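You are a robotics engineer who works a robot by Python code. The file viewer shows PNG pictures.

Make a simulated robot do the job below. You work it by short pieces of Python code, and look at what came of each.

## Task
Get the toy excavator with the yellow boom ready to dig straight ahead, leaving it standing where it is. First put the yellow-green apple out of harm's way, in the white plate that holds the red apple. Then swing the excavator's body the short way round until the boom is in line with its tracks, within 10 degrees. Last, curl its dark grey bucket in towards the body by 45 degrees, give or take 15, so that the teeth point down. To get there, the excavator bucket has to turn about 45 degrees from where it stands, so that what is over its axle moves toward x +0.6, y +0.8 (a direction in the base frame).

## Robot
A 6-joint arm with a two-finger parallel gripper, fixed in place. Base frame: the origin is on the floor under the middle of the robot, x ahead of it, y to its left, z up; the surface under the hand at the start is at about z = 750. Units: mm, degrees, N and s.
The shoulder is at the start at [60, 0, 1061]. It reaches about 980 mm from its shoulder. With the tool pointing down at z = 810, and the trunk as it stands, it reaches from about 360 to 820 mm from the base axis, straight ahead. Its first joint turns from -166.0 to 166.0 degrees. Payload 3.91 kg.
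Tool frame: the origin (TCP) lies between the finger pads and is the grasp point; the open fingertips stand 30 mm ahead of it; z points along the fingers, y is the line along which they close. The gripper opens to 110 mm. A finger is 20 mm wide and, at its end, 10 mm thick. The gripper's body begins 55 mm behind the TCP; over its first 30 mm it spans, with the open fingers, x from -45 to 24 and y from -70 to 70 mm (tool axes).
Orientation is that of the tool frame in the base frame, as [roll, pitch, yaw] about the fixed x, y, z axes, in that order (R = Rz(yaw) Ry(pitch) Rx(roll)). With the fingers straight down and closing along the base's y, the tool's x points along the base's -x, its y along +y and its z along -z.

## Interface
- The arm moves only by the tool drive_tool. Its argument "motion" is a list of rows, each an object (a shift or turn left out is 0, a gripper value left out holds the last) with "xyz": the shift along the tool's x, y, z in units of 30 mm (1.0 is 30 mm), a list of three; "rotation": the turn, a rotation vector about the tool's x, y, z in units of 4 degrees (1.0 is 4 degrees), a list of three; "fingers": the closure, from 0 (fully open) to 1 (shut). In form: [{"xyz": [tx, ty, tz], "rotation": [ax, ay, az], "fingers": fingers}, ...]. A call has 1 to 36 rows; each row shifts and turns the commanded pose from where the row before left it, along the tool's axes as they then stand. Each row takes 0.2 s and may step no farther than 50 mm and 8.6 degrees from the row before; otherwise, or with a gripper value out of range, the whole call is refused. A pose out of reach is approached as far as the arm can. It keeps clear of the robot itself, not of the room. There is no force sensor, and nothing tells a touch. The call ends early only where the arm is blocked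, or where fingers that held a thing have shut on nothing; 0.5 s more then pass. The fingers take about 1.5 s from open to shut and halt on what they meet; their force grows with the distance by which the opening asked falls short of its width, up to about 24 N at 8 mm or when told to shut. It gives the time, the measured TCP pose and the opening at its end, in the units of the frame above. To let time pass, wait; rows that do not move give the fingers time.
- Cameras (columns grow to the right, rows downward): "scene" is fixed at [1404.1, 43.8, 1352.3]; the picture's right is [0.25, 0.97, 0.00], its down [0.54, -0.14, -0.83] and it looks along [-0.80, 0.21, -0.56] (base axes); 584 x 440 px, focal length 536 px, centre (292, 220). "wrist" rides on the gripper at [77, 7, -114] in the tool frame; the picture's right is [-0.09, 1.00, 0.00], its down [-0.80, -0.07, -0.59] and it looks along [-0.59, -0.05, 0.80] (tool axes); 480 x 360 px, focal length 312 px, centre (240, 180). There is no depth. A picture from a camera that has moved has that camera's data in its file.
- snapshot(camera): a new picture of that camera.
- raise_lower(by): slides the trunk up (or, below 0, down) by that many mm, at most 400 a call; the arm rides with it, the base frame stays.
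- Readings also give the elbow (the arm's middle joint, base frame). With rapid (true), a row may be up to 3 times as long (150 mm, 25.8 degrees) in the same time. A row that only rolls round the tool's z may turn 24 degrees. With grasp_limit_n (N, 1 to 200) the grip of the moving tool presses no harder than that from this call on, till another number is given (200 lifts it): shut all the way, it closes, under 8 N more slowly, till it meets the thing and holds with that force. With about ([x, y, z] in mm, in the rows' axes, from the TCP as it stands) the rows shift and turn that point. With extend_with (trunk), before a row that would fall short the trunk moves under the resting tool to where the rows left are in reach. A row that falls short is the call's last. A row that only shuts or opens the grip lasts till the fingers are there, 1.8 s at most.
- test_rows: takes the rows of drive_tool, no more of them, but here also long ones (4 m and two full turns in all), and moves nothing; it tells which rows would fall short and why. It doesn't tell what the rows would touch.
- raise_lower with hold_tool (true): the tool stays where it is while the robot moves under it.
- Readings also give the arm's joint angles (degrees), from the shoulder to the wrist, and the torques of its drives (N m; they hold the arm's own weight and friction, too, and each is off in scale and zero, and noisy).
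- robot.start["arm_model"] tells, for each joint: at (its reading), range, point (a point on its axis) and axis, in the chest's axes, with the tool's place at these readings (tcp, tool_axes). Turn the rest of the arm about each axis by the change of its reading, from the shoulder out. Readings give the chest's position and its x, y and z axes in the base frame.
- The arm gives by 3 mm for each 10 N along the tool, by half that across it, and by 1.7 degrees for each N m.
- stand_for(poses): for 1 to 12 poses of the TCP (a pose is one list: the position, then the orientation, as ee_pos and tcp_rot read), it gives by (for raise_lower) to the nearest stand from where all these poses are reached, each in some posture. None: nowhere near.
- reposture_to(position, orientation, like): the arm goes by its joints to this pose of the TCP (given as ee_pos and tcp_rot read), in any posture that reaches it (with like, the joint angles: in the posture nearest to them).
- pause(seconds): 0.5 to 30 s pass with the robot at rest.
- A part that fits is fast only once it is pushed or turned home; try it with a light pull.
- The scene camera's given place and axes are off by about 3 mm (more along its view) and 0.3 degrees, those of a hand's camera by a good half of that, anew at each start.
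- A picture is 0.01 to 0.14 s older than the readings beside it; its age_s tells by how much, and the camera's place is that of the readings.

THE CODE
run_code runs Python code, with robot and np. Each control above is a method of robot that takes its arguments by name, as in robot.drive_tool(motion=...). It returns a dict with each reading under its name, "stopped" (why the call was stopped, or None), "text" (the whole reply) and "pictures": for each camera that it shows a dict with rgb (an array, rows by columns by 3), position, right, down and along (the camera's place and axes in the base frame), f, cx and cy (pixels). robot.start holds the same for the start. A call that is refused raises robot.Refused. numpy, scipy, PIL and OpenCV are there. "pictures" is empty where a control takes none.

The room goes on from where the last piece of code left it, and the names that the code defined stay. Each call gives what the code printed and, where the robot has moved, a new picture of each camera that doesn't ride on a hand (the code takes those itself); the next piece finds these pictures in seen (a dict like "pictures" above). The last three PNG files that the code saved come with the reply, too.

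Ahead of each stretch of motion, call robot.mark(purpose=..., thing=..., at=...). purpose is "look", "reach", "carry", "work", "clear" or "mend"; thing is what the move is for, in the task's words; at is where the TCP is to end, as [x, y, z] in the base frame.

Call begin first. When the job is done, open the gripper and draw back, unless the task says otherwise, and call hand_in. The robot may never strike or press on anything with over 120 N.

Request:
begin()

```text
The code runs in /workdir/runs/start0.
clock: 0.0
ee_pos: [475.6, 176.5, 1039.8]
tcp_rot: [-179.9, 0.0, 180.0]
opening: 109.7
joint angles: [-23.0, 14.2, 0.0, 113.2, 0.0, 52.6, 23.0]
joint torques: [-1.37, -15.51, 0.43, -8.54, 0.38, -0.3, 0.18]
elbow: [181.7, 51.7, 1437.8]
trunk travel left (down, up): [-486.0, 124.0]
chest position: [1.1, 0.6, 1060.4]
chest axes: [[1.0, 0.0, -0.0001], [0.0, 1.0, 0.0], [0.0001, 0.0, 1.0]]
at 0 s; pictures: scene
```

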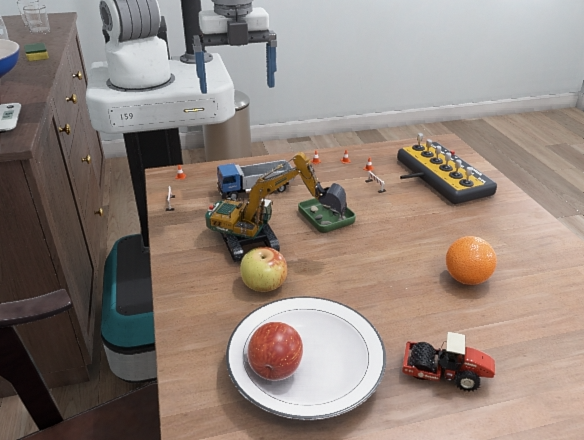

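```python
from PIL import Image
import cv2
print(robot.start.keys())
print(robot.start['text'])
print(robot.start['arm_model'])
s=robot.snapshot(camera='scene'); w=robot.snapshot(camera='wrist')
S0=s['pictures']['scene']; W0=w['pictures']['wrist']
for P in (S0,W0): print({k:v for k,v in P.items() if k!='rgb'})
def save(P,name,box=None,sc=2):
    im=Image.fromarray(np.asarray(P['rgb'] if isinstance(P,dict) else P).astype(np.uint8))
    if box: im=im.crop(box)
    im=im.resize((int(im.width*sc),int(im.height*sc)),Image.BICUBIC); im.save(name)
save(S0,'s0.png');save(W0,'w0.png');save(S0,'s0c.png',(190,130,390,300),6)
```

```text
dict_keys(['stopped', 'text', 'clock', 'ee_pos', 'tcp_rot', 'opening', 'joint angles', 'joint torques', 'elbow', 'trunk travel left (down, up)', 'chest position', 'chest axes', 'pictures', 'arm_model'])
clock: 0.0
ee_pos: [475.6, 176.5, 1039.8]
tcp_rot: [-179.9, 0.0, 180.0]
opening: 109.7
joint angles: [-23.0, 14.2, 0.0, 113.2, 0.0, 52.6, 23.0]
joint torques: [-1.37, -15.51, 0.43, -8.54, 0.38, -0.3, 0.18]
elbow: [181.7, 51.7, 1437.8]
trunk travel left (down, up): [-486.0, 124.0]
chest position: [1.1, 0.6, 1060.4]
chest axes: [[1.0, 0.0, -0.0001], [0.0, 1.0, 0.0], [0.0001, 0.0, 1.0]]
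{'at': [-23.04, 14.18, 0.0, 113.18, 0.0, 52.63, 23.05], 'range': [[-164.0, 164.0], [-84.0, 118.0], [0.0, 0.0], [2.0, 147.0], [-164.0, 164.0], [-115.0, 115.0], [-172.0, 172.0]], 'point': [[59.9, 0.0, -159.8], [59.9, 0.0, 0.2], [86.9, 11.5, 116.5], [183.7, 52.6, 378.7], [291.5, 98.4, 336.9], [475.5, 176.7, 184.3], [475.5, 176.7, 114.3]], 'axis': [[0.0001, 0.0, -1.0], [-0.3914, 0.9202, 0.0], [0.0, 0.0, 0.0], [-0.3914, 0.9202, 0.0], [0.7314, 0.3111, -0.6068], [-0.3914, 0.9202, 0.0], [0.0002, 0.0001, -1.0]], 'slides': [False, False, False, False, False, False, False], 'tcp': [475.5, 176.8, -20.7], 'tool_axes': [[-1.0, 0.0002, -0.0002], [0.0002, 1.0, 0.0001], [0.0002, 0.0001, -1.0]]}
{'position': array([1404.1,   43.8, 1352.3]), 'right': array([0.2517, 0.9678, 0.    ]), 'down': array([ 0.5411, -0.1407, -0.8291]), 'along': array([-0.8024,  0.2087, -0.5591]), 'f': 535.7, 'cx': 292.0, 'cy': 220.0, 'age_s': 0.043}
{'position': array([ 397.7,  183.2, 1153.2]), 'right': array([0.0872, 0.9962, 0.001 ]), 'down': array([ 0.8006, -0.0706,  0.5951]), 'along': array([ 0.5929, -0.0511, -0.8036]), 'f': 312.3, 'cx': 240.0, 'cy': 180.0, 'age_s': 0.049}
at 0 s; pictures: s0.png, w0.png, s0c.png
```

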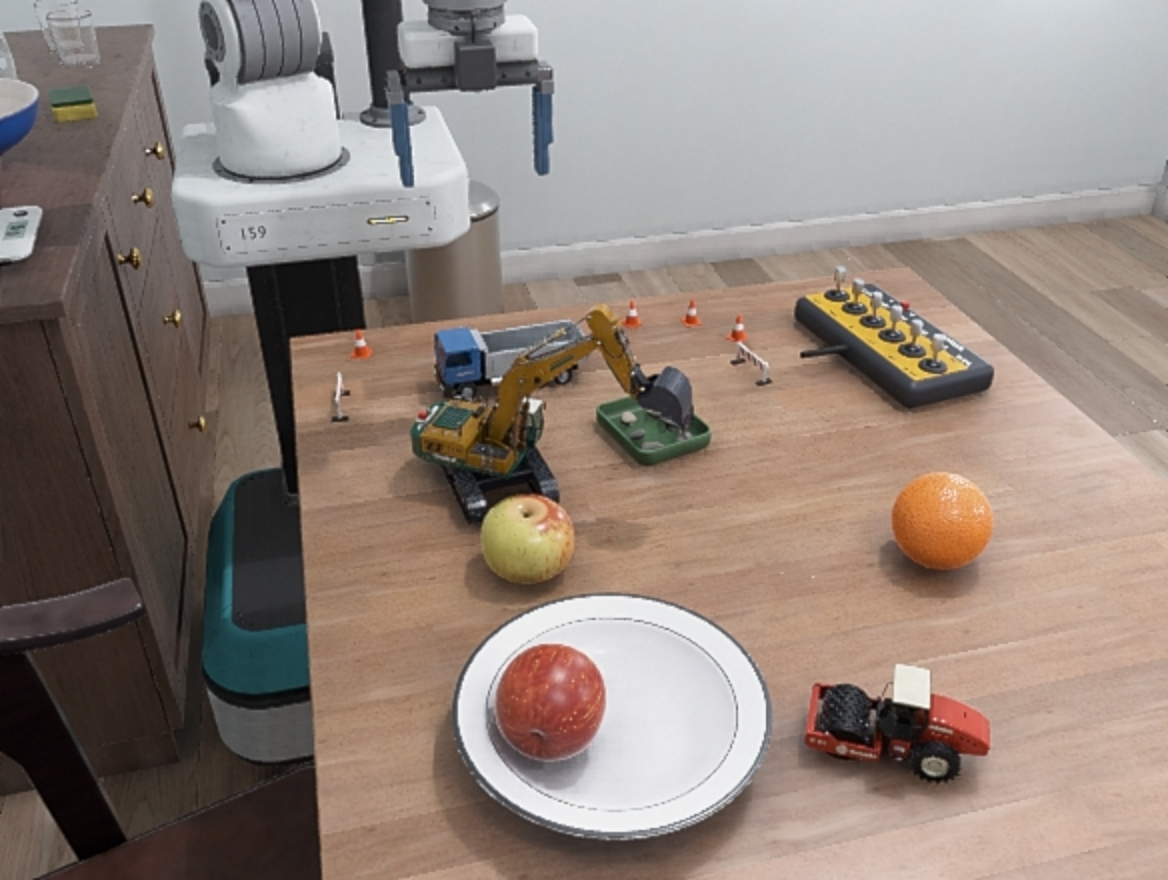

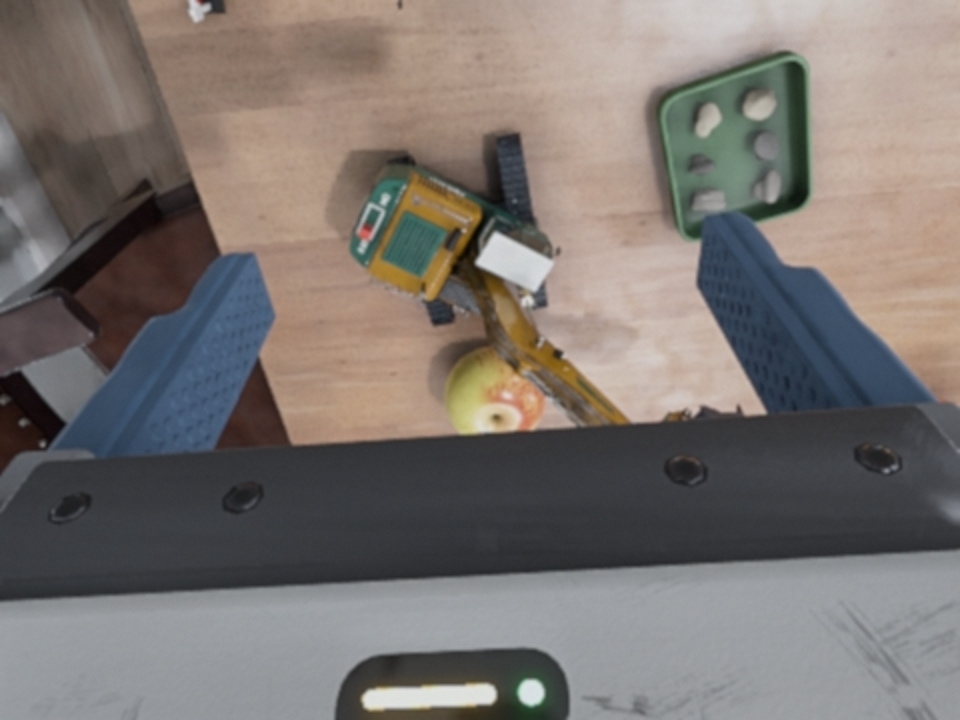

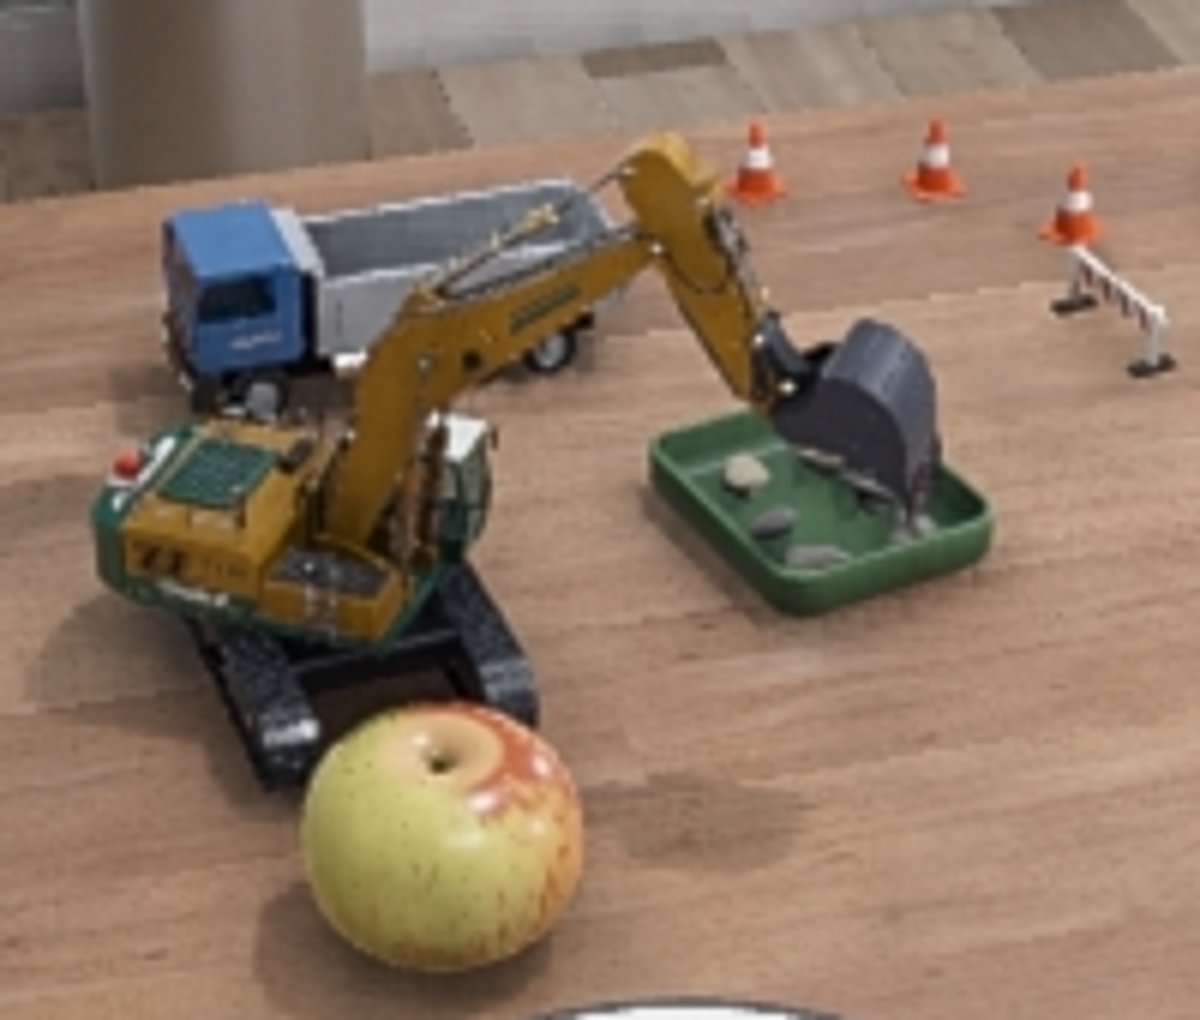

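```python
def snap(cam,n=6):
    ps=[robot.snapshot(camera=cam)['pictures'][cam] for _ in range(n)]
    P=dict(ps[-1]); P['rgb']=np.mean([p['rgb'].astype(float) for p in ps],0); return P
def ray(P,u,v):
    d=P['along']+P['right']*(u-P['cx'])/P['f']+P['down']*(v-P['cy'])/P['f']; return np.array(P['position']),d/np.linalg.norm(d)
def onz(P,u,v,z):
    o,d=ray(P,u,v); return o+d*(z-o[2])/d[2]
def proj(P,X):
    d=np.asarray(X,float)-P['position']; z=d@P['along']
    return np.stack([P['cx']+P['f']*(d@P['right'])/z,P['cy']+P['f']*(d@P['down'])/z],-1)
def tri(*obs):
    A=np.zeros((3,3));b=np.zeros(3)
    rs=[ray(*o) for o in obs]
    for o,d in rs:
        M=np.eye(3)-np.outer(d,d);A+=M;b+=M@o
    X=np.linalg.solve(A,b)
    return X.round(1),[round(float(np.linalg.norm(np.cross(X-o,d))),1) for o,d in rs]
from PIL import ImageDraw
def zoom(P,name,box,sc=6,step=10,pts=None,lines=None,gamma=1.0):
    a=(255*(np.clip(P['rgb'],0,255)/255)**gamma).astype(np.uint8)
    im=Image.fromarray(a).crop(box); im=im.resize((int(im.width*sc),int(im.height*sc)),Image.BICUBIC)
    d=ImageDraw.Draw(im)
    for u in range((box[0]//step+1)*step,box[2],step):
        x=(u-box[0])*sc; d.line([(x,0),(x,8)],fill='cyan'); d.text((x-8,10),str(u),fill='cyan')
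    for v in range((box[1]//step+1)*step,box[3],step):
        y=(v-box[1])*sc; d.line([(0,y),(8,y)],fill='cyan'); d.text((10,y-5),str(v),fill='cyan')
    T=lambda X:tuple((proj(P,X)-box[:2])*sc)
    if pts is not None:
        for X in pts:
            x,y=T(X); d.ellipse([x-3,y-3,x+3,y+3],outline='magenta',width=2)
    if lines is not None:
        for L in lines: d.line([T(X) for X in L],fill='cyan',width=1)
    im.save(name)
S0=snap('scene');W0=snap('wrist')
zoom(W0,'a.png',(160,50,390,230),5,gamma=0.8);zoom(S0,'b.png',(195,140,365,300),7,gamma=0.7)
```

```text
at 0 s; pictures: a.png, b.png
```

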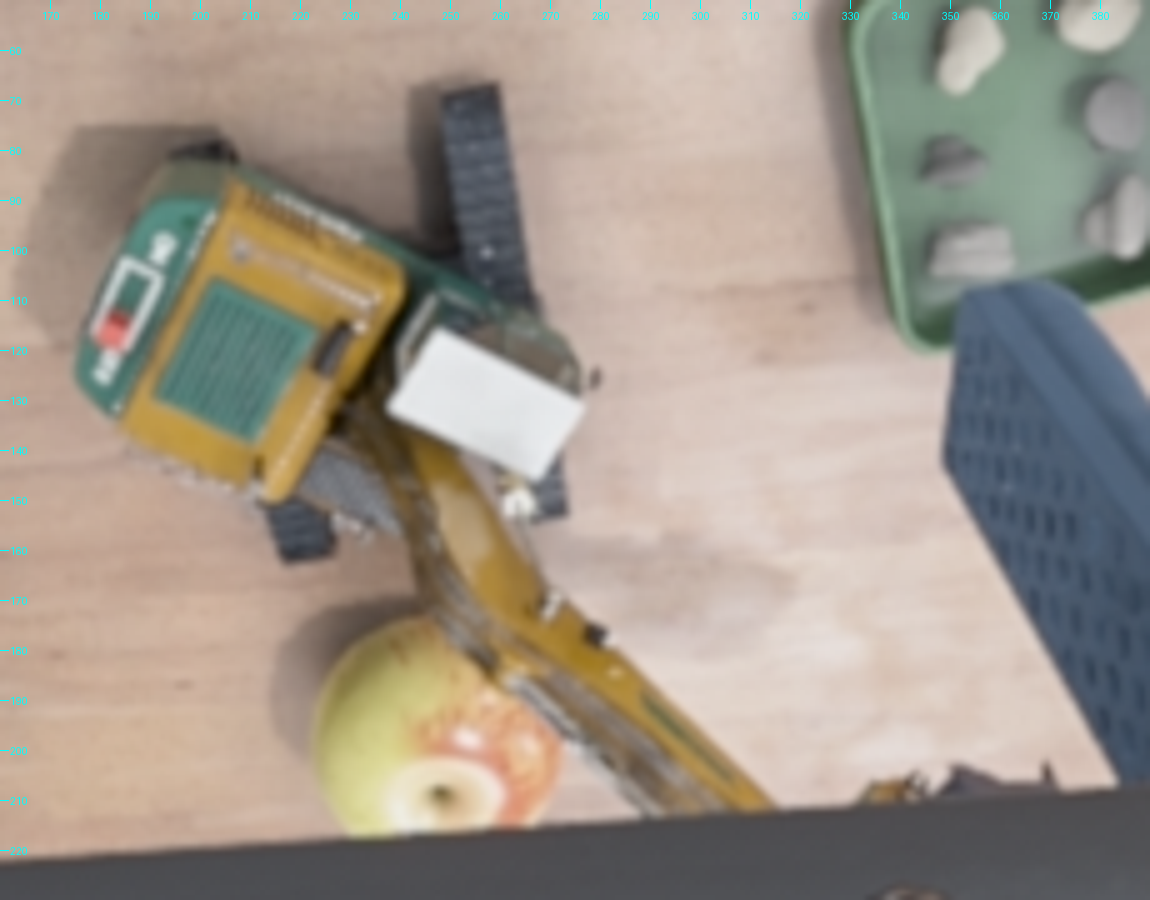

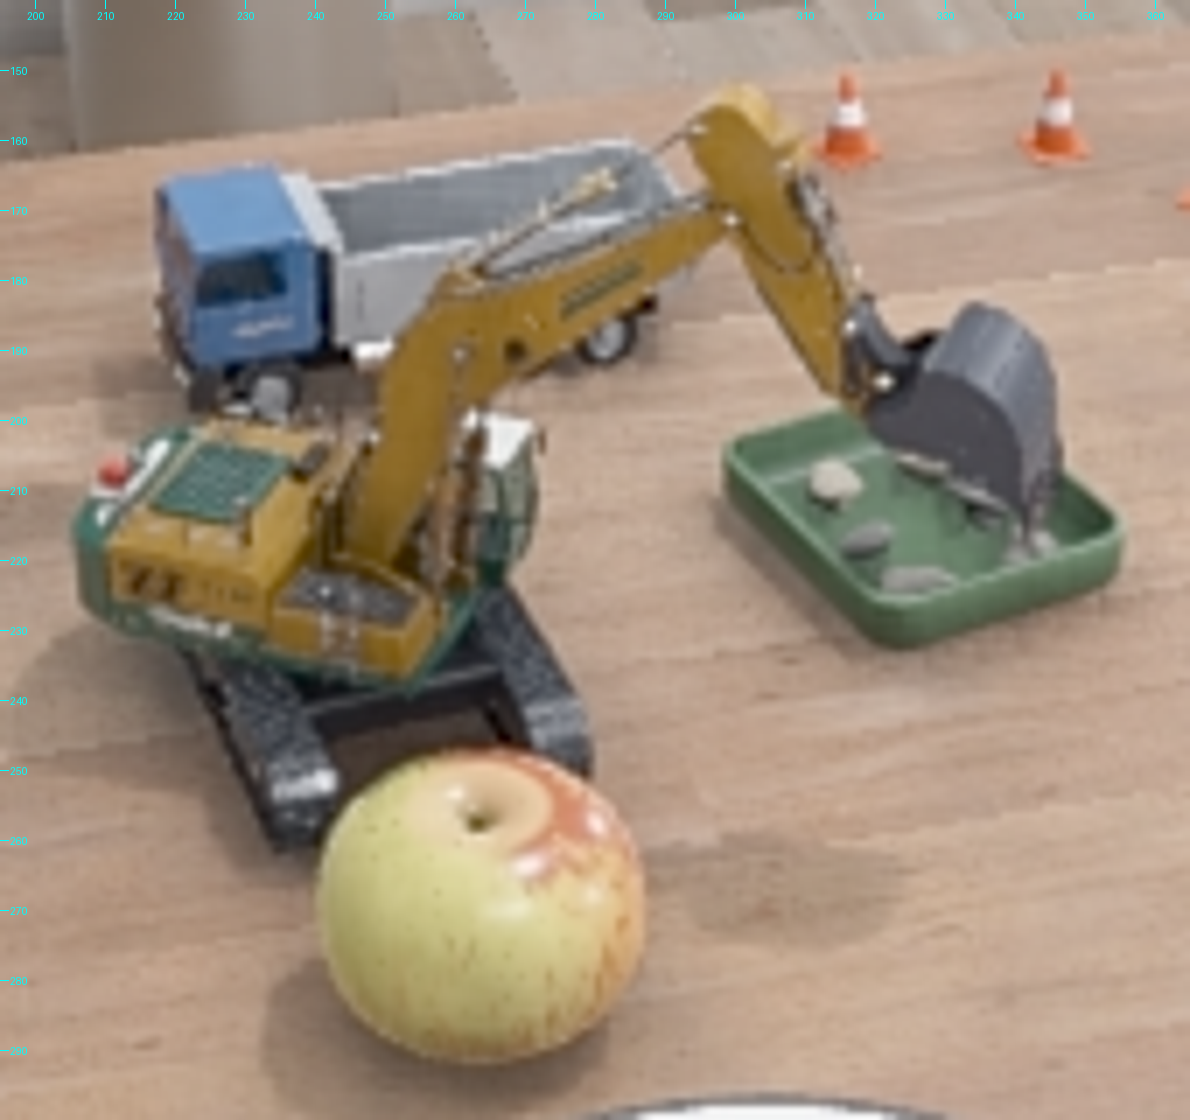

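```python
w=lambda x,y:(W0,160+x/5,50+y/5)
s=lambda x,y:(S0,195+x/7,140+y/7)
print('stem',tri(w(441,795),s(478,817)))
print('apple c',tri(w(438,735),s(481,906)))
print('switch',tri(w(112,332),s(112,466)))
print('grille',tri(w(155,396),s(150,508)),tri(w(252,443),s(243,522)),tri(w(318,324),s(290,458)),tri(w(214,277),s(208,442)))
print('cab roof',tri(w(586,404),s(534,424)))
print('stone',tri(w(970,48),s(835,482)),tri(w(952,160),s(866,540)),tri(w(972,250),s(918,578)))
print('boom knee',tri(w(503,665),s(460,272)))
print('track ends',tri(w(308,550),s(303,790)),tri(w(545,510),s(560,730)))
print('teeth',tri(w(1048,765),s(1055,490)))
for z in (750,775):
  print(z,[onz(*w(*p),z).round(1) for p in [(442,92),(498,84),(568,516),(283,563),(335,555),(228,140)]])
print('plate',[onz(S0,u,v,772).round(1) for u,v in [(227,358),(386,357),(305,296),(307,417)]])
print('red',onz(S0,275.5,351,792))
o,d=ray(*s(481,906)); 
X=tri(w(438,735),s(481,906))[0]; print(np.linalg.norm(X-o)*330/7/535.7)
zoom(S0,'b.png',(215,280,400,430),6)
```

```text
stem (array([710.7, 171.6, 804. ]), [3.2, 3.2])
apple c (array([710.2, 171.5, 776.5]), [3.3, 3.3])
switch (array([549.5, 106.2, 814.6]), [3.6, 3.6])
grille (array([568.3, 113. , 811.9]), [4.1, 4.1]) (array([582.8, 135.1, 812.8]), [4.4, 4.4]) (array([553.3, 153.7, 811.3]), [3.2, 3.2]) (array([539.5, 132.4, 811.7]), [4.4, 4.4])
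cab roof (array([573.6, 216. , 823.8]), [3.9, 3.9])
stone (array([520.2, 317.8, 755. ]), [3.4, 3.4]) (array([549.1, 318. , 752.9]), [3.9, 3.9]) (array([573.7, 325.8, 754.5]), [3.9, 3.9])
boom knee (array([600. , 192.1, 888.2]), [4.3, 4.3])
track ends (array([643.3, 138.8, 768.7]), [3.7, 3.7]) (array([635.8, 208.1, 768.8]), [3.5, 3.5])
teeth (array([674.8, 328.2, 848.1]), [1.4, 1.4])
750 [array([520.4, 183.6, 750. ]), array([519.6, 197.8, 750. ]), array([649.5, 212.5, 750. ]), array([658.7, 124.5, 750. ]), array([657.2, 140.8, 750. ]), array([527.7, 127.5, 750. ])]
775 [array([512.8, 183.5, 775. ]), array([512.1, 196.9, 775. ]), array([633.8, 210.7, 775. ]), array([642.5, 128.1, 775. ]), array([641.1, 143.4, 775. ]), array([519.6, 131. , 775. ])]
plate [array([883.2,  85.1, 772. ]), array([937.6, 301.6, 772. ]), array([787.1, 225.8, 772. ]), array([1003.6,  167.4,  772. ])]
red [905.58940232 150.06070059 792.        ]
80.14256066864604
at 0 s; pictures: b.png
```

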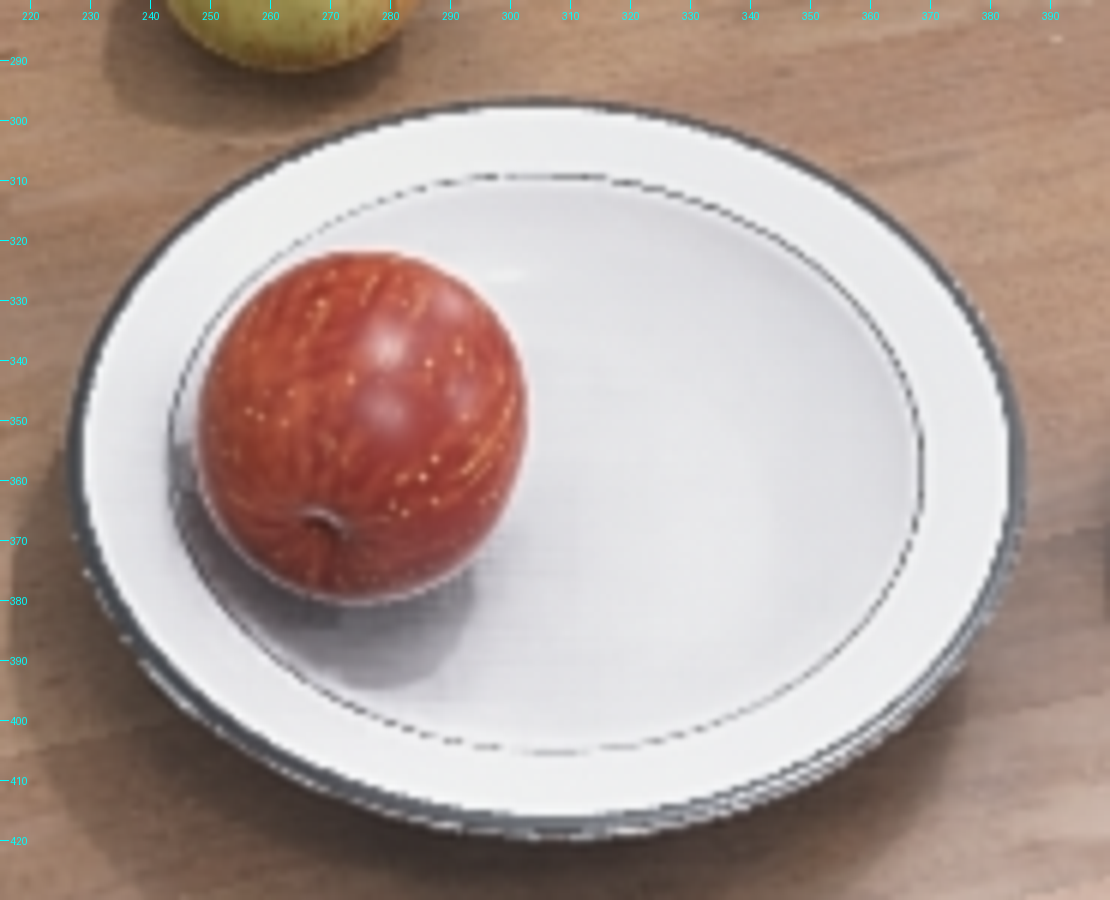

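```python
from scipy.spatial.transform import Rotation as Rot
p=np.array(robot.start['ee_pos']);R=Rot.from_euler('xyz',robot.start['tcp_rot'],degrees=True).as_matrix()
def fingerlines(p,R,op):
    L=[]
    for sg in (-1,1):
        L.append([p+R@np.array([x,sg*(op/2+y),30]) for x,y in [(-10,0),(10,0),(10,10),(-10,10),(-10,0)]])
        L.append([p+R@np.array([0,sg*(op/2),z]) for z in (30,-55)])
    L.append([p+R@np.array([x,y,-55]) for x,y in [(-45,-70),(24,-70),(24,70),(-45,70),(-45,-70)]])
    return L
zoom(S0,'a.png',(180,0,300,110),9,lines=fingerlines(p,R,109.7))
for pose in ([880,240,795,180,0,180],[880,240,795,180,20,180],[880,240,795,180,-20,180],[710,170,785,180,0,180]):
    print(pose,Rot.from_euler('xyz',pose[3:],degrees=True).as_matrix()[:,2].round(2),robot.stand_for(poses=[pose])['text'])
```

```text
[880, 240, 795, 180, 0, 180] [ 0.  0. -1.] by: None
[880, 240, 795, 180, 20, 180] [ 0.34  0.   -0.94] by: None
[880, 240, 795, 180, -20, 180] [-0.34  0.   -0.94] by: None
[710, 170, 785, 180, 0, 180] [ 0.  0. -1.] by: 0.0
at 0 s; pictures: scene, a.png
```

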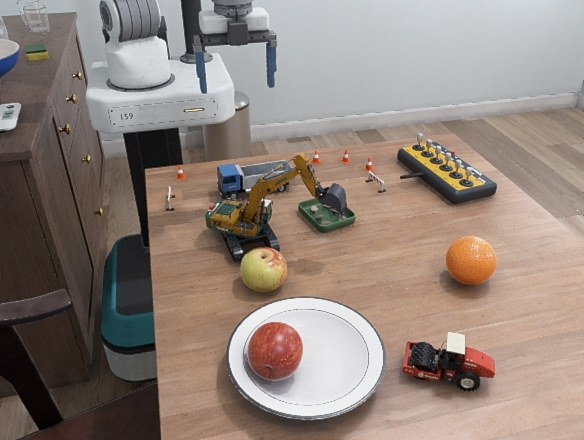

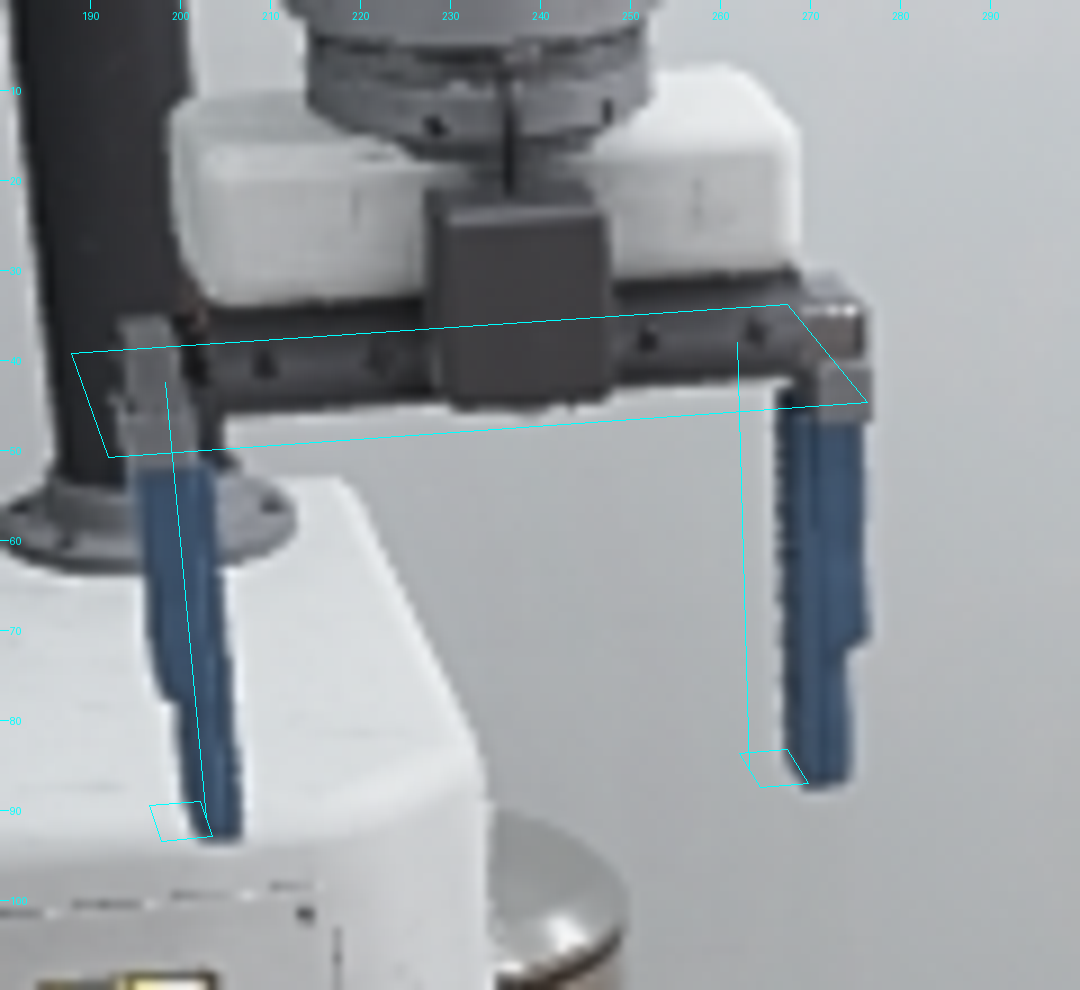

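```python
def fixS(P):
    P=dict(P); P['cx']=292+4.3; P['cy']=220.3; P['rgb']=np.asarray(P['rgb'],float); return P
S0=fixS(S0)
zoom(W0,'a.png',(0,80,480,260),2.5,step=20,lines=fingerlines(p,R,109.7))
print('stem',tri(w(441,795),s(478,817)))
print('apple c',tri(w(438,735),s(481,906)))
print('switch',tri(w(112,332),s(112,466)))
print('grille',tri(w(155,396),s(150,508)),tri(w(252,443),s(243,522)),tri(w(318,324),s(290,458)),tri(w(214,277),s(208,442)))
print('stone',tri(w(970,48),s(835,482)),tri(w(952,160),s(866,540)),tri(w(972,250),s(918,578)))
print('track ends',tri(w(308,550),s(303,790)),tri(w(545,510),s(560,730)))
print('barrier foot',tri((W0,109,4),(S0,173.5,209.5)))
for z in (765,772,780):
  q=np.array([onz(S0,215+u/6,280+v/6,z).round(1) for u,v in [(68,460),(1026,465),(540,97),(550,828)]]); print(z,q.tolist())
for t in (20,25,30,35,40,45):
    print(t,robot.stand_for(poses=[[875,228,790,*Rot.from_matrix(Rot.from_euler('z',14,degrees=True).as_matrix()@Rot.from_euler('xyz',[180,t,180],degrees=True).as_matrix()).as_euler('xyz',degrees=True)]])['text'])
```

```text
stem (array([709.3, 168.2, 804.9]), [0.3, 0.3])
apple c (array([708.9, 168. , 777.4]), [0.2, 0.2])
switch (array([548.9, 102.3, 815.1]), [0.3, 0.3])
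grille (array([567.6, 109.2, 812.4]), [0.1, 0.1]) (array([581.9, 131.3, 813.5]), [0.5, 0.5]) (array([552.4, 149.8, 812.2]), [0.8, 0.8]) (array([538.7, 128.5, 812.3]), [0.4, 0.4])
stone (array([518.7, 312.8, 757.4]), [0.6, 0.6]) (array([547.5, 313.2, 755.2]), [0.0, 0.0]) (array([571.9, 321.1, 756.6]), [0.1, 0.1])
track ends (array([642.2, 135.1, 769.5]), [0.1, 0.1]) (array([634.3, 204.2, 770. ]), [0.3, 0.3])
barrier foot (array([435.1,  31.7, 749.2]), [0.7, 0.7])
765 [[872.2, 79.2, 765.0], [930.8, 298.6, 765.0], [777.6, 221.3, 765.0], [998.2, 162.9, 765.0]]
772 [[878.5, 78.8, 772.0], [936.5, 295.6, 772.0], [785.1, 219.2, 772.0], [1003.1, 161.5, 772.0]]
780 [[885.8, 78.3, 780.0], [942.9, 292.1, 780.0], [793.6, 216.8, 780.0], [1008.6, 159.9, 780.0]]
20 by: None
25 by: None
30 by: None
35 by: -100.0
40 by: -100.0
45 by: -100.0
at 0 s; pictures: scene, a.png
```

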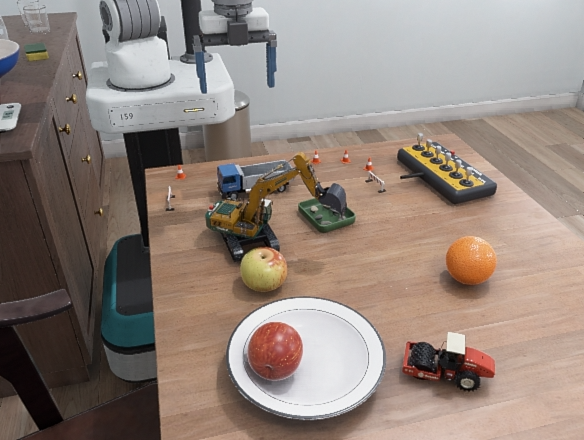

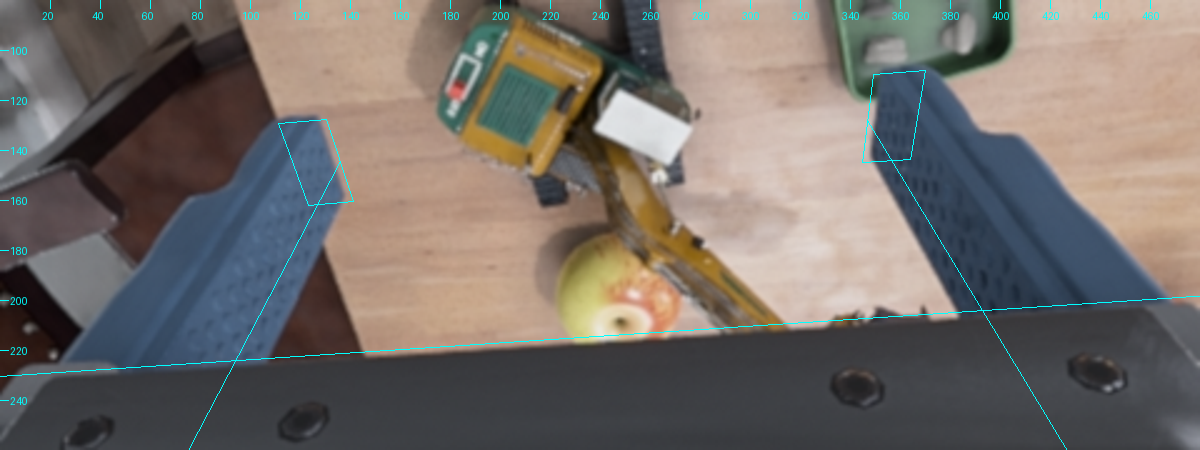

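```python
def ortho(P,name,o,ex,ey,xr,yr,sc=5,step=10,gamma=0.7,ret=False):
    xs=np.arange(xr[0],xr[1],1/sc); ys=np.arange(yr[1],yr[0],-1/sc)
    X=np.asarray(o,float)+xs[None,:,None]*np.asarray(ex,float)+ys[:,None,None]*np.asarray(ey,float)
    uv=proj(P,X).astype(np.float32)-0.5
    a=(255*(np.clip(P['rgb'],0,255)/255)**gamma).astype(np.float32)
    im=np.clip(cv2.remap(a,uv[...,0],uv[...,1],cv2.INTER_CUBIC),0,255).astype(np.uint8)
    im=Image.fromarray(im); d=ImageDraw.Draw(im)
    gx=range(int(np.ceil(xr[0]/step)*step),int(xr[1]),step); gy=range(int(np.ceil(yr[0]/step)*step),int(yr[1]),step)
    for x in gx:
        d.text(((x-xr[0])*sc-8,2),str(x),fill='blue')
        for y in gy:
            px,py=(x-xr[0])*sc,(yr[1]-y)*sc; d.ellipse([px-1,py-1,px+1,py+1],fill='cyan')
    for y in gy: d.text((2,(yr[1]-y)*sc-5),str(y),fill='blue')
    if name: im.save(name)
    if ret: return im
hd=lambda a:np.array([np.cos(np.radians(a)),np.sin(np.radians(a)),0.])
Z=np.array([0,0,1.])
ortho(W0,'a.png',[0,0,768],[1,0,0],[0,1,0],(490,680),(80,240),sc=5)
C=np.array([578,163,0.])
ortho(S0,'b.png',C-8*hd(147),hd(57),Z,(-70,240),(760,940),sc=4)
ortho(S0,'c.png',[0,0,772],[1,0,0],[0,1,0],(480,1030),(40,360),sc=2,step=20,gamma=1)
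```

```text
at 0 s; pictures: a.png, b.png, c.png
```

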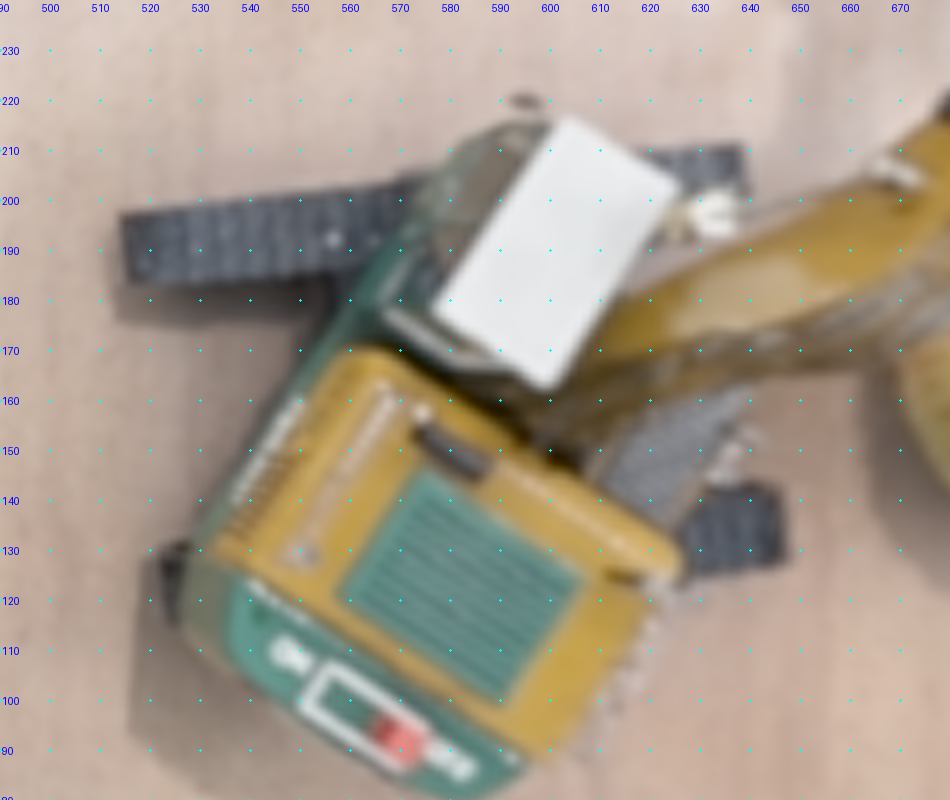

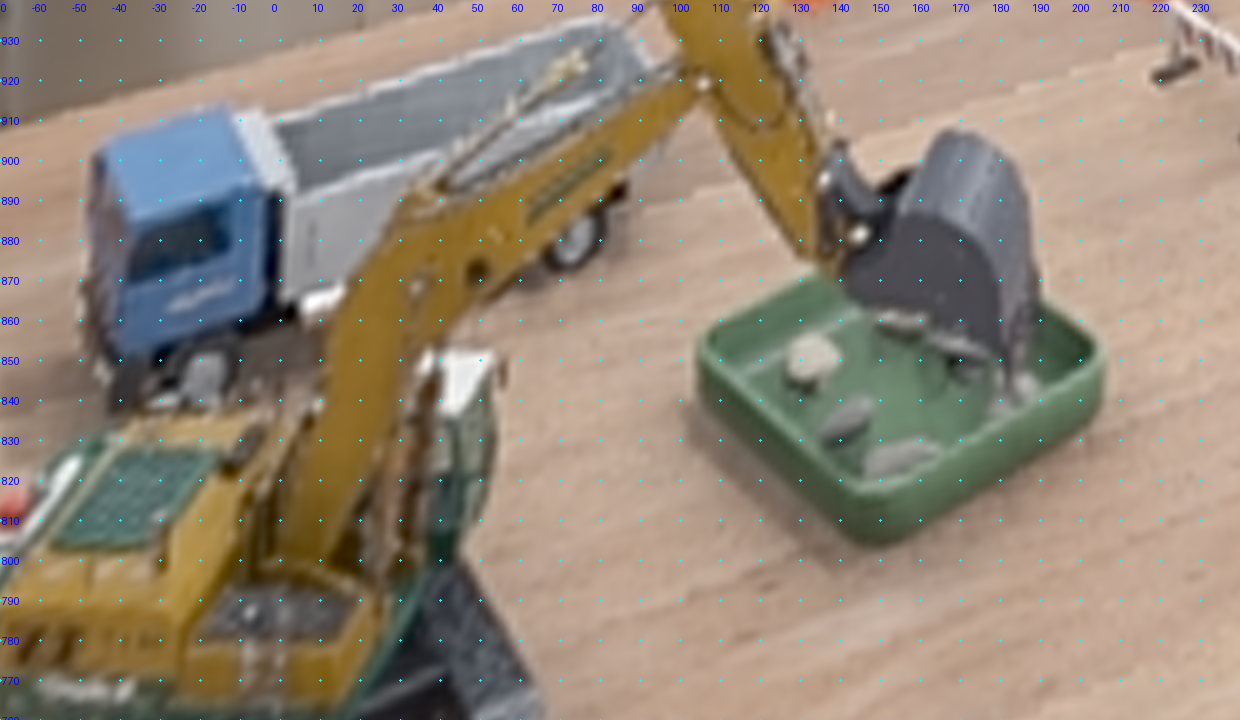

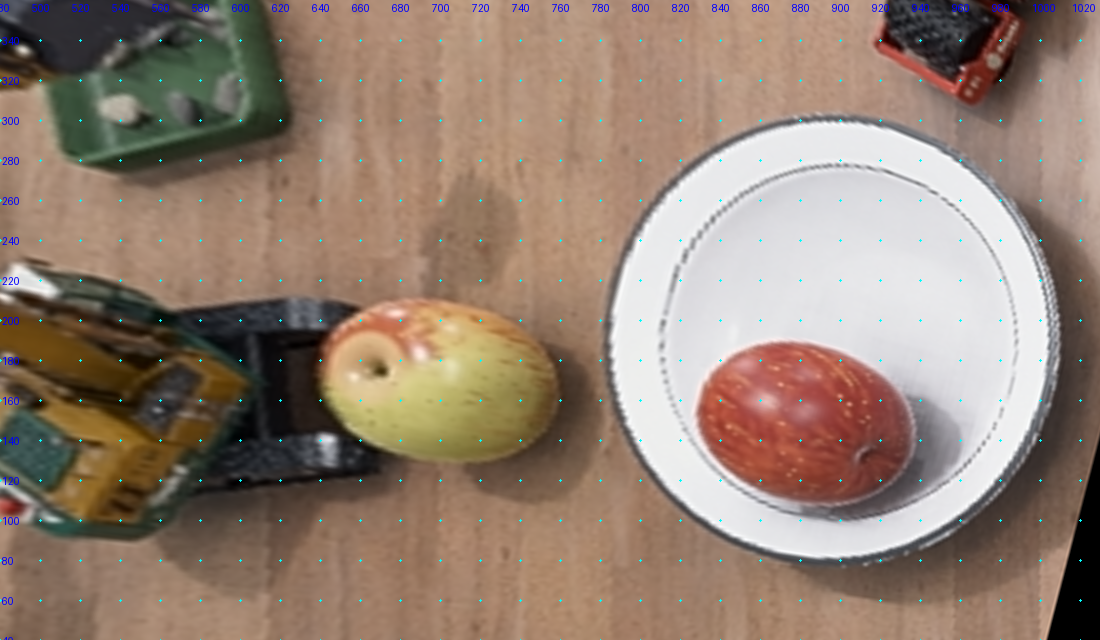

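```python
from scipy.spatial.transform import Slerp
from scipy.interpolate import PchipInterpolator
state=dict(robot.start)
def cur(): return np.array(state['ee_pos'],float),Rot.from_euler('xyz',state['tcp_rot'],degrees=True).as_matrix()
def ori(cam,lean_dir=180,t=0):
    # tool x toward heading cam; hand leans by t toward heading lean_dir
    x=hd(cam);z=-Z;R0=np.stack([x,np.cross(z,x),z],1)
    return Rot.from_rotvec(np.radians(t)*np.cross(Z,hd(lean_dir))).as_matrix()@R0
def torows(poses,start=None,fing=None):
    p,R=start or cur(); rows=[]
    for i,(q,Q) in enumerate(poses):
        r={'xyz':(R.T@(q-p)/30).tolist(),'rotation':(np.degrees(Rot.from_matrix(R.T@Q).as_rotvec())/4).tolist()}
        if fing is not None:
            f=fing[i] if hasattr(fing,'__len__') else fing
            if f is not None: r['fingers']=float(f)
        rows.append(r); p,R=q,Q
    return rows
def path(wps,start=None,v=30,wv=6,ease=0.25):
    st=start or cur(); W=[st]+[(np.array(a,float),b) for a,b in wps]
    ds=[max(np.linalg.norm(b[0]-a[0])/v,np.degrees(Rot.from_matrix(a[1].T@b[1]).magnitude())/wv,1e-3) for a,b in zip(W,W[1:])]
    t=np.r_[0,np.cumsum(ds)]
    f=PchipInterpolator(t,np.array([a[0] for a in W])); sl=Slerp(t,Rot.from_matrix([a[1] for a in W]))
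    n=max(2,int(np.ceil(t[-1]/(1-ease))))
    u=(np.arange(n)+.5)/n; vel=np.minimum(1,np.minimum(u,1-u)/ease+0.05); ss=np.minimum(np.cumsum(vel)/vel.sum()*t[-1],t[-1])
    return [(f(x),sl(x).as_matrix()) for x in ss]
def drive(rows,**k):
    r=robot.drive_tool(motion=rows,**k); state.update(r); print(r['text']); print('stopped',r['stopped']); return r
fo=lambda mm:1-mm/110
Rg=ori(213,248,23); Rp=ori(161,196,23)
Ac=np.array([710,168,784.]); Pg=Ac-17*Rg[:,2]
for t in (20,22,24,26,28,30):
    Rp=ori(161,196,t); Pp=np.array([864,231,789.])-17*Rp[:,2]
    print(t,robot.test_rows(motion=torows([(Pg+[0,0,100],Rg),(Pg,Rg),(Pp+[0,0,45],Rp),(Pp,Rp)]))['text'])
```

```text
20 every row is in reach
22 every row is in reach
24 every row is in reach
26 every row is in reach
28 every row is in reach
30 every row is in reach
at 0 s; pictures: scene
```

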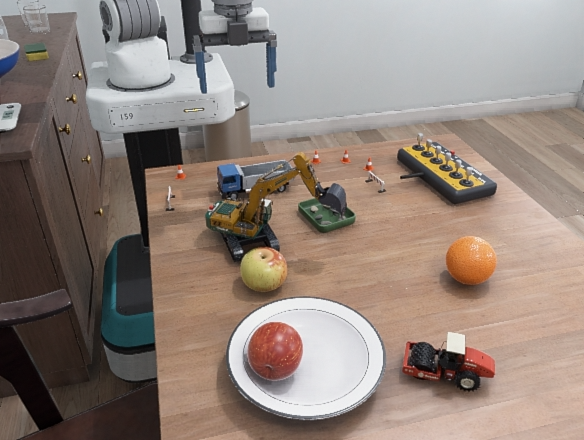

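```python
Rg=ori(213,248,22); Pg=Ac-17*Rg[:,2]
P1=Pg-np.array([25,62,-165])
robot.mark(purpose='reach',thing='yellow-green apple',at=Pg.round().tolist())
drive(torows(path([([610,130,1025],ori(201,248,14)),(P1,Rg)]),fing=fo(100)))
W1=snap('wrist');S1=fixS(snap('scene'))
zoom(W1,'a.png',(0,0,480,250),2.6,step=20,pts=[Ac])
```

```text
clock: 2.7
ee_pos: [684.7, 99.4, 966.0]
tcp_rot: [166.8, 18.0, -149.2]
opening: 100.1
joint angles: [-2.6, 38.4, 0.0, 89.0, 28.2, 46.6, -48.8]
joint torques: [-1.96, -25.17, 0.47, -8.36, 0.66, -0.49, 0.17]
elbow: [336.7, 11.2, 1352.4]
joints allow a turn about the tool's z of: [220.0, -120.0]
trunk travel left (down, up): [-486.0, 124.0]
chest position: [1.1, 0.5, 1060.4]
chest axes: [[1.0, 0.0, -0.0001], [0.0, 1.0, 0.0], [0.0001, 0.0, 1.0]]
stopped None
at 3 s; pictures: scene, a.png
```

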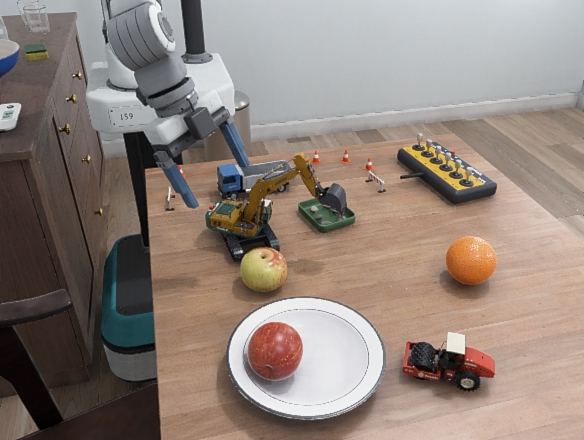

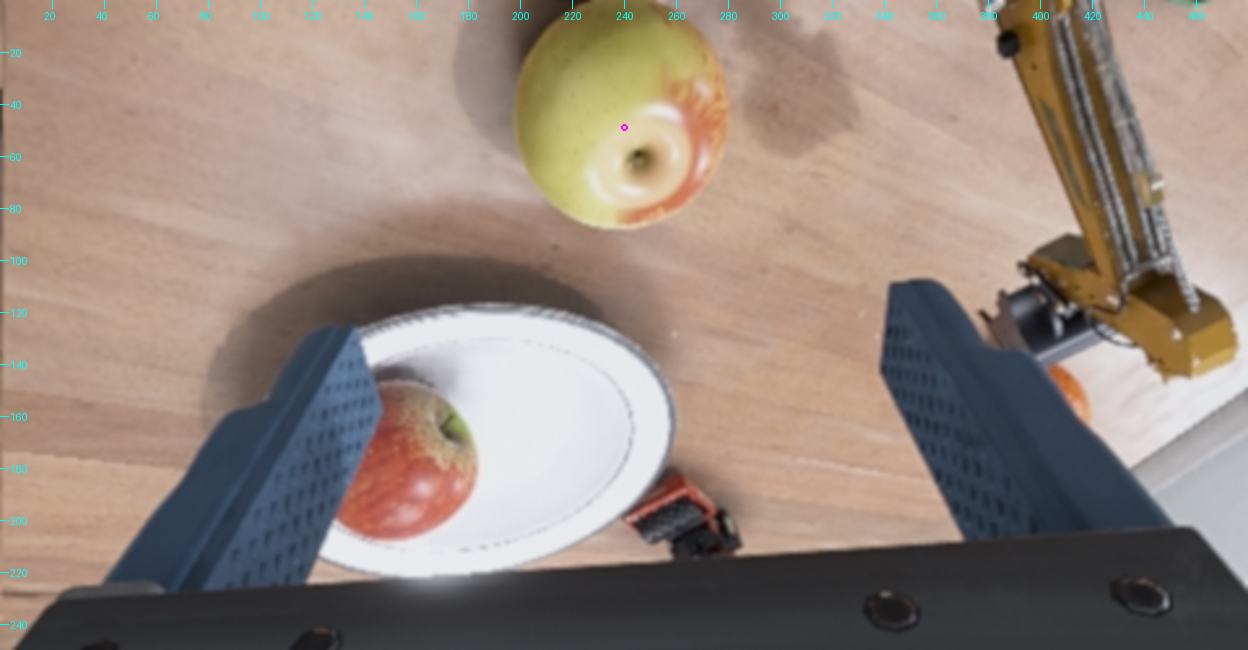

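```python
from scipy.optimize import least_squares
w1=lambda x,y:(W1,x/2.6,y/2.6)
sp=lambda x,y:(S0,215+x/6,280+y/6)
print('stem',tri(w(441,795),s(478,817),w1(640,158)))
def fitsph(obs,x0):
    rs=[ray(*o) for o in obs]
    r=least_squares(lambda x:[np.linalg.norm(np.cross(x[:3]-o,d))-x[3] for o,d in rs],x0); return r.x.round(1),r.fun.round(1)
print(fitsph([w1(515,115),w1(731,115),w1(618,229),w1(545,197),w1(695,197),w1(548,30),w1(700,28),w(313,735),w(563,750),w(420,617),s(317,906),s(646,900),s(481,745),s(481,1065)],[710,168,780,39]))
print('red',fitsph([w1(479,465),w1(400,380),w1(395,540),w1(455,515),w1(455,403),sp(198,430),sp(528,410),sp(365,251),sp(350,603)],[900,140,790,39]))
def fitcirc(obs,x0):
    r=least_squares(lambda x:[np.linalg.norm(onz(*o,x[2])-x[:3])-x[3] for o in obs],x0); return r.x.round(1),r.fun.round(1)
print('rim',fitcirc([w1(490,304),w1(677,420),w1(620,337),w1(370,322),w1(640,510),w1(540,563),sp(68,460),sp(1026,465),sp(540,97),sp(550,828)],[896,190,772,110]))
print('inner',fitcirc([w1(490,339),w1(634,425),w1(585,360),w1(430,551),w1(560,523),sp(168,450),sp(923,455),sp(545,176),sp(550,752)],[896,190,772,88]))
zoom(W1,'a.png',(360,0,480,170),7)
zoom(S1,'b.png',(120,60,380,300),4,lines=fingerlines(*cur(),100))
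```

```text
stem (array([709.3, 168.2, 804.8]), [0.4, 0.3, 0.1])
(array([709.4, 168.2, 778.7,  39.1]), array([-0.1,  0.7, -0.2,  0.7, -0.3, -0.5,  1. , -0.1, -0.2, -0.6,  0.8,
        0.2, -1. , -0.3]))
red (array([902.1, 145.1, 790.8,  38.9]), array([ 0.2,  0.1,  0.6, -0.1,  0.3, -0.8, -1.1,  0.3,  0.5]))
rim (array([906.6, 187.5, 787. , 111.7]), array([ 1.1, -1.2, -0.8,  3. ,  4.2,  0.4, -1.2, -1.8, -2.7, -1.1]))
inner (array([906.9, 187.5, 780.5,  87.5]), array([-0.3,  0.8,  0. , -0.5,  0.7,  0.7, -0.5, -0.8, -0.2]))
at 3 s; pictures: a.png, b.png
```

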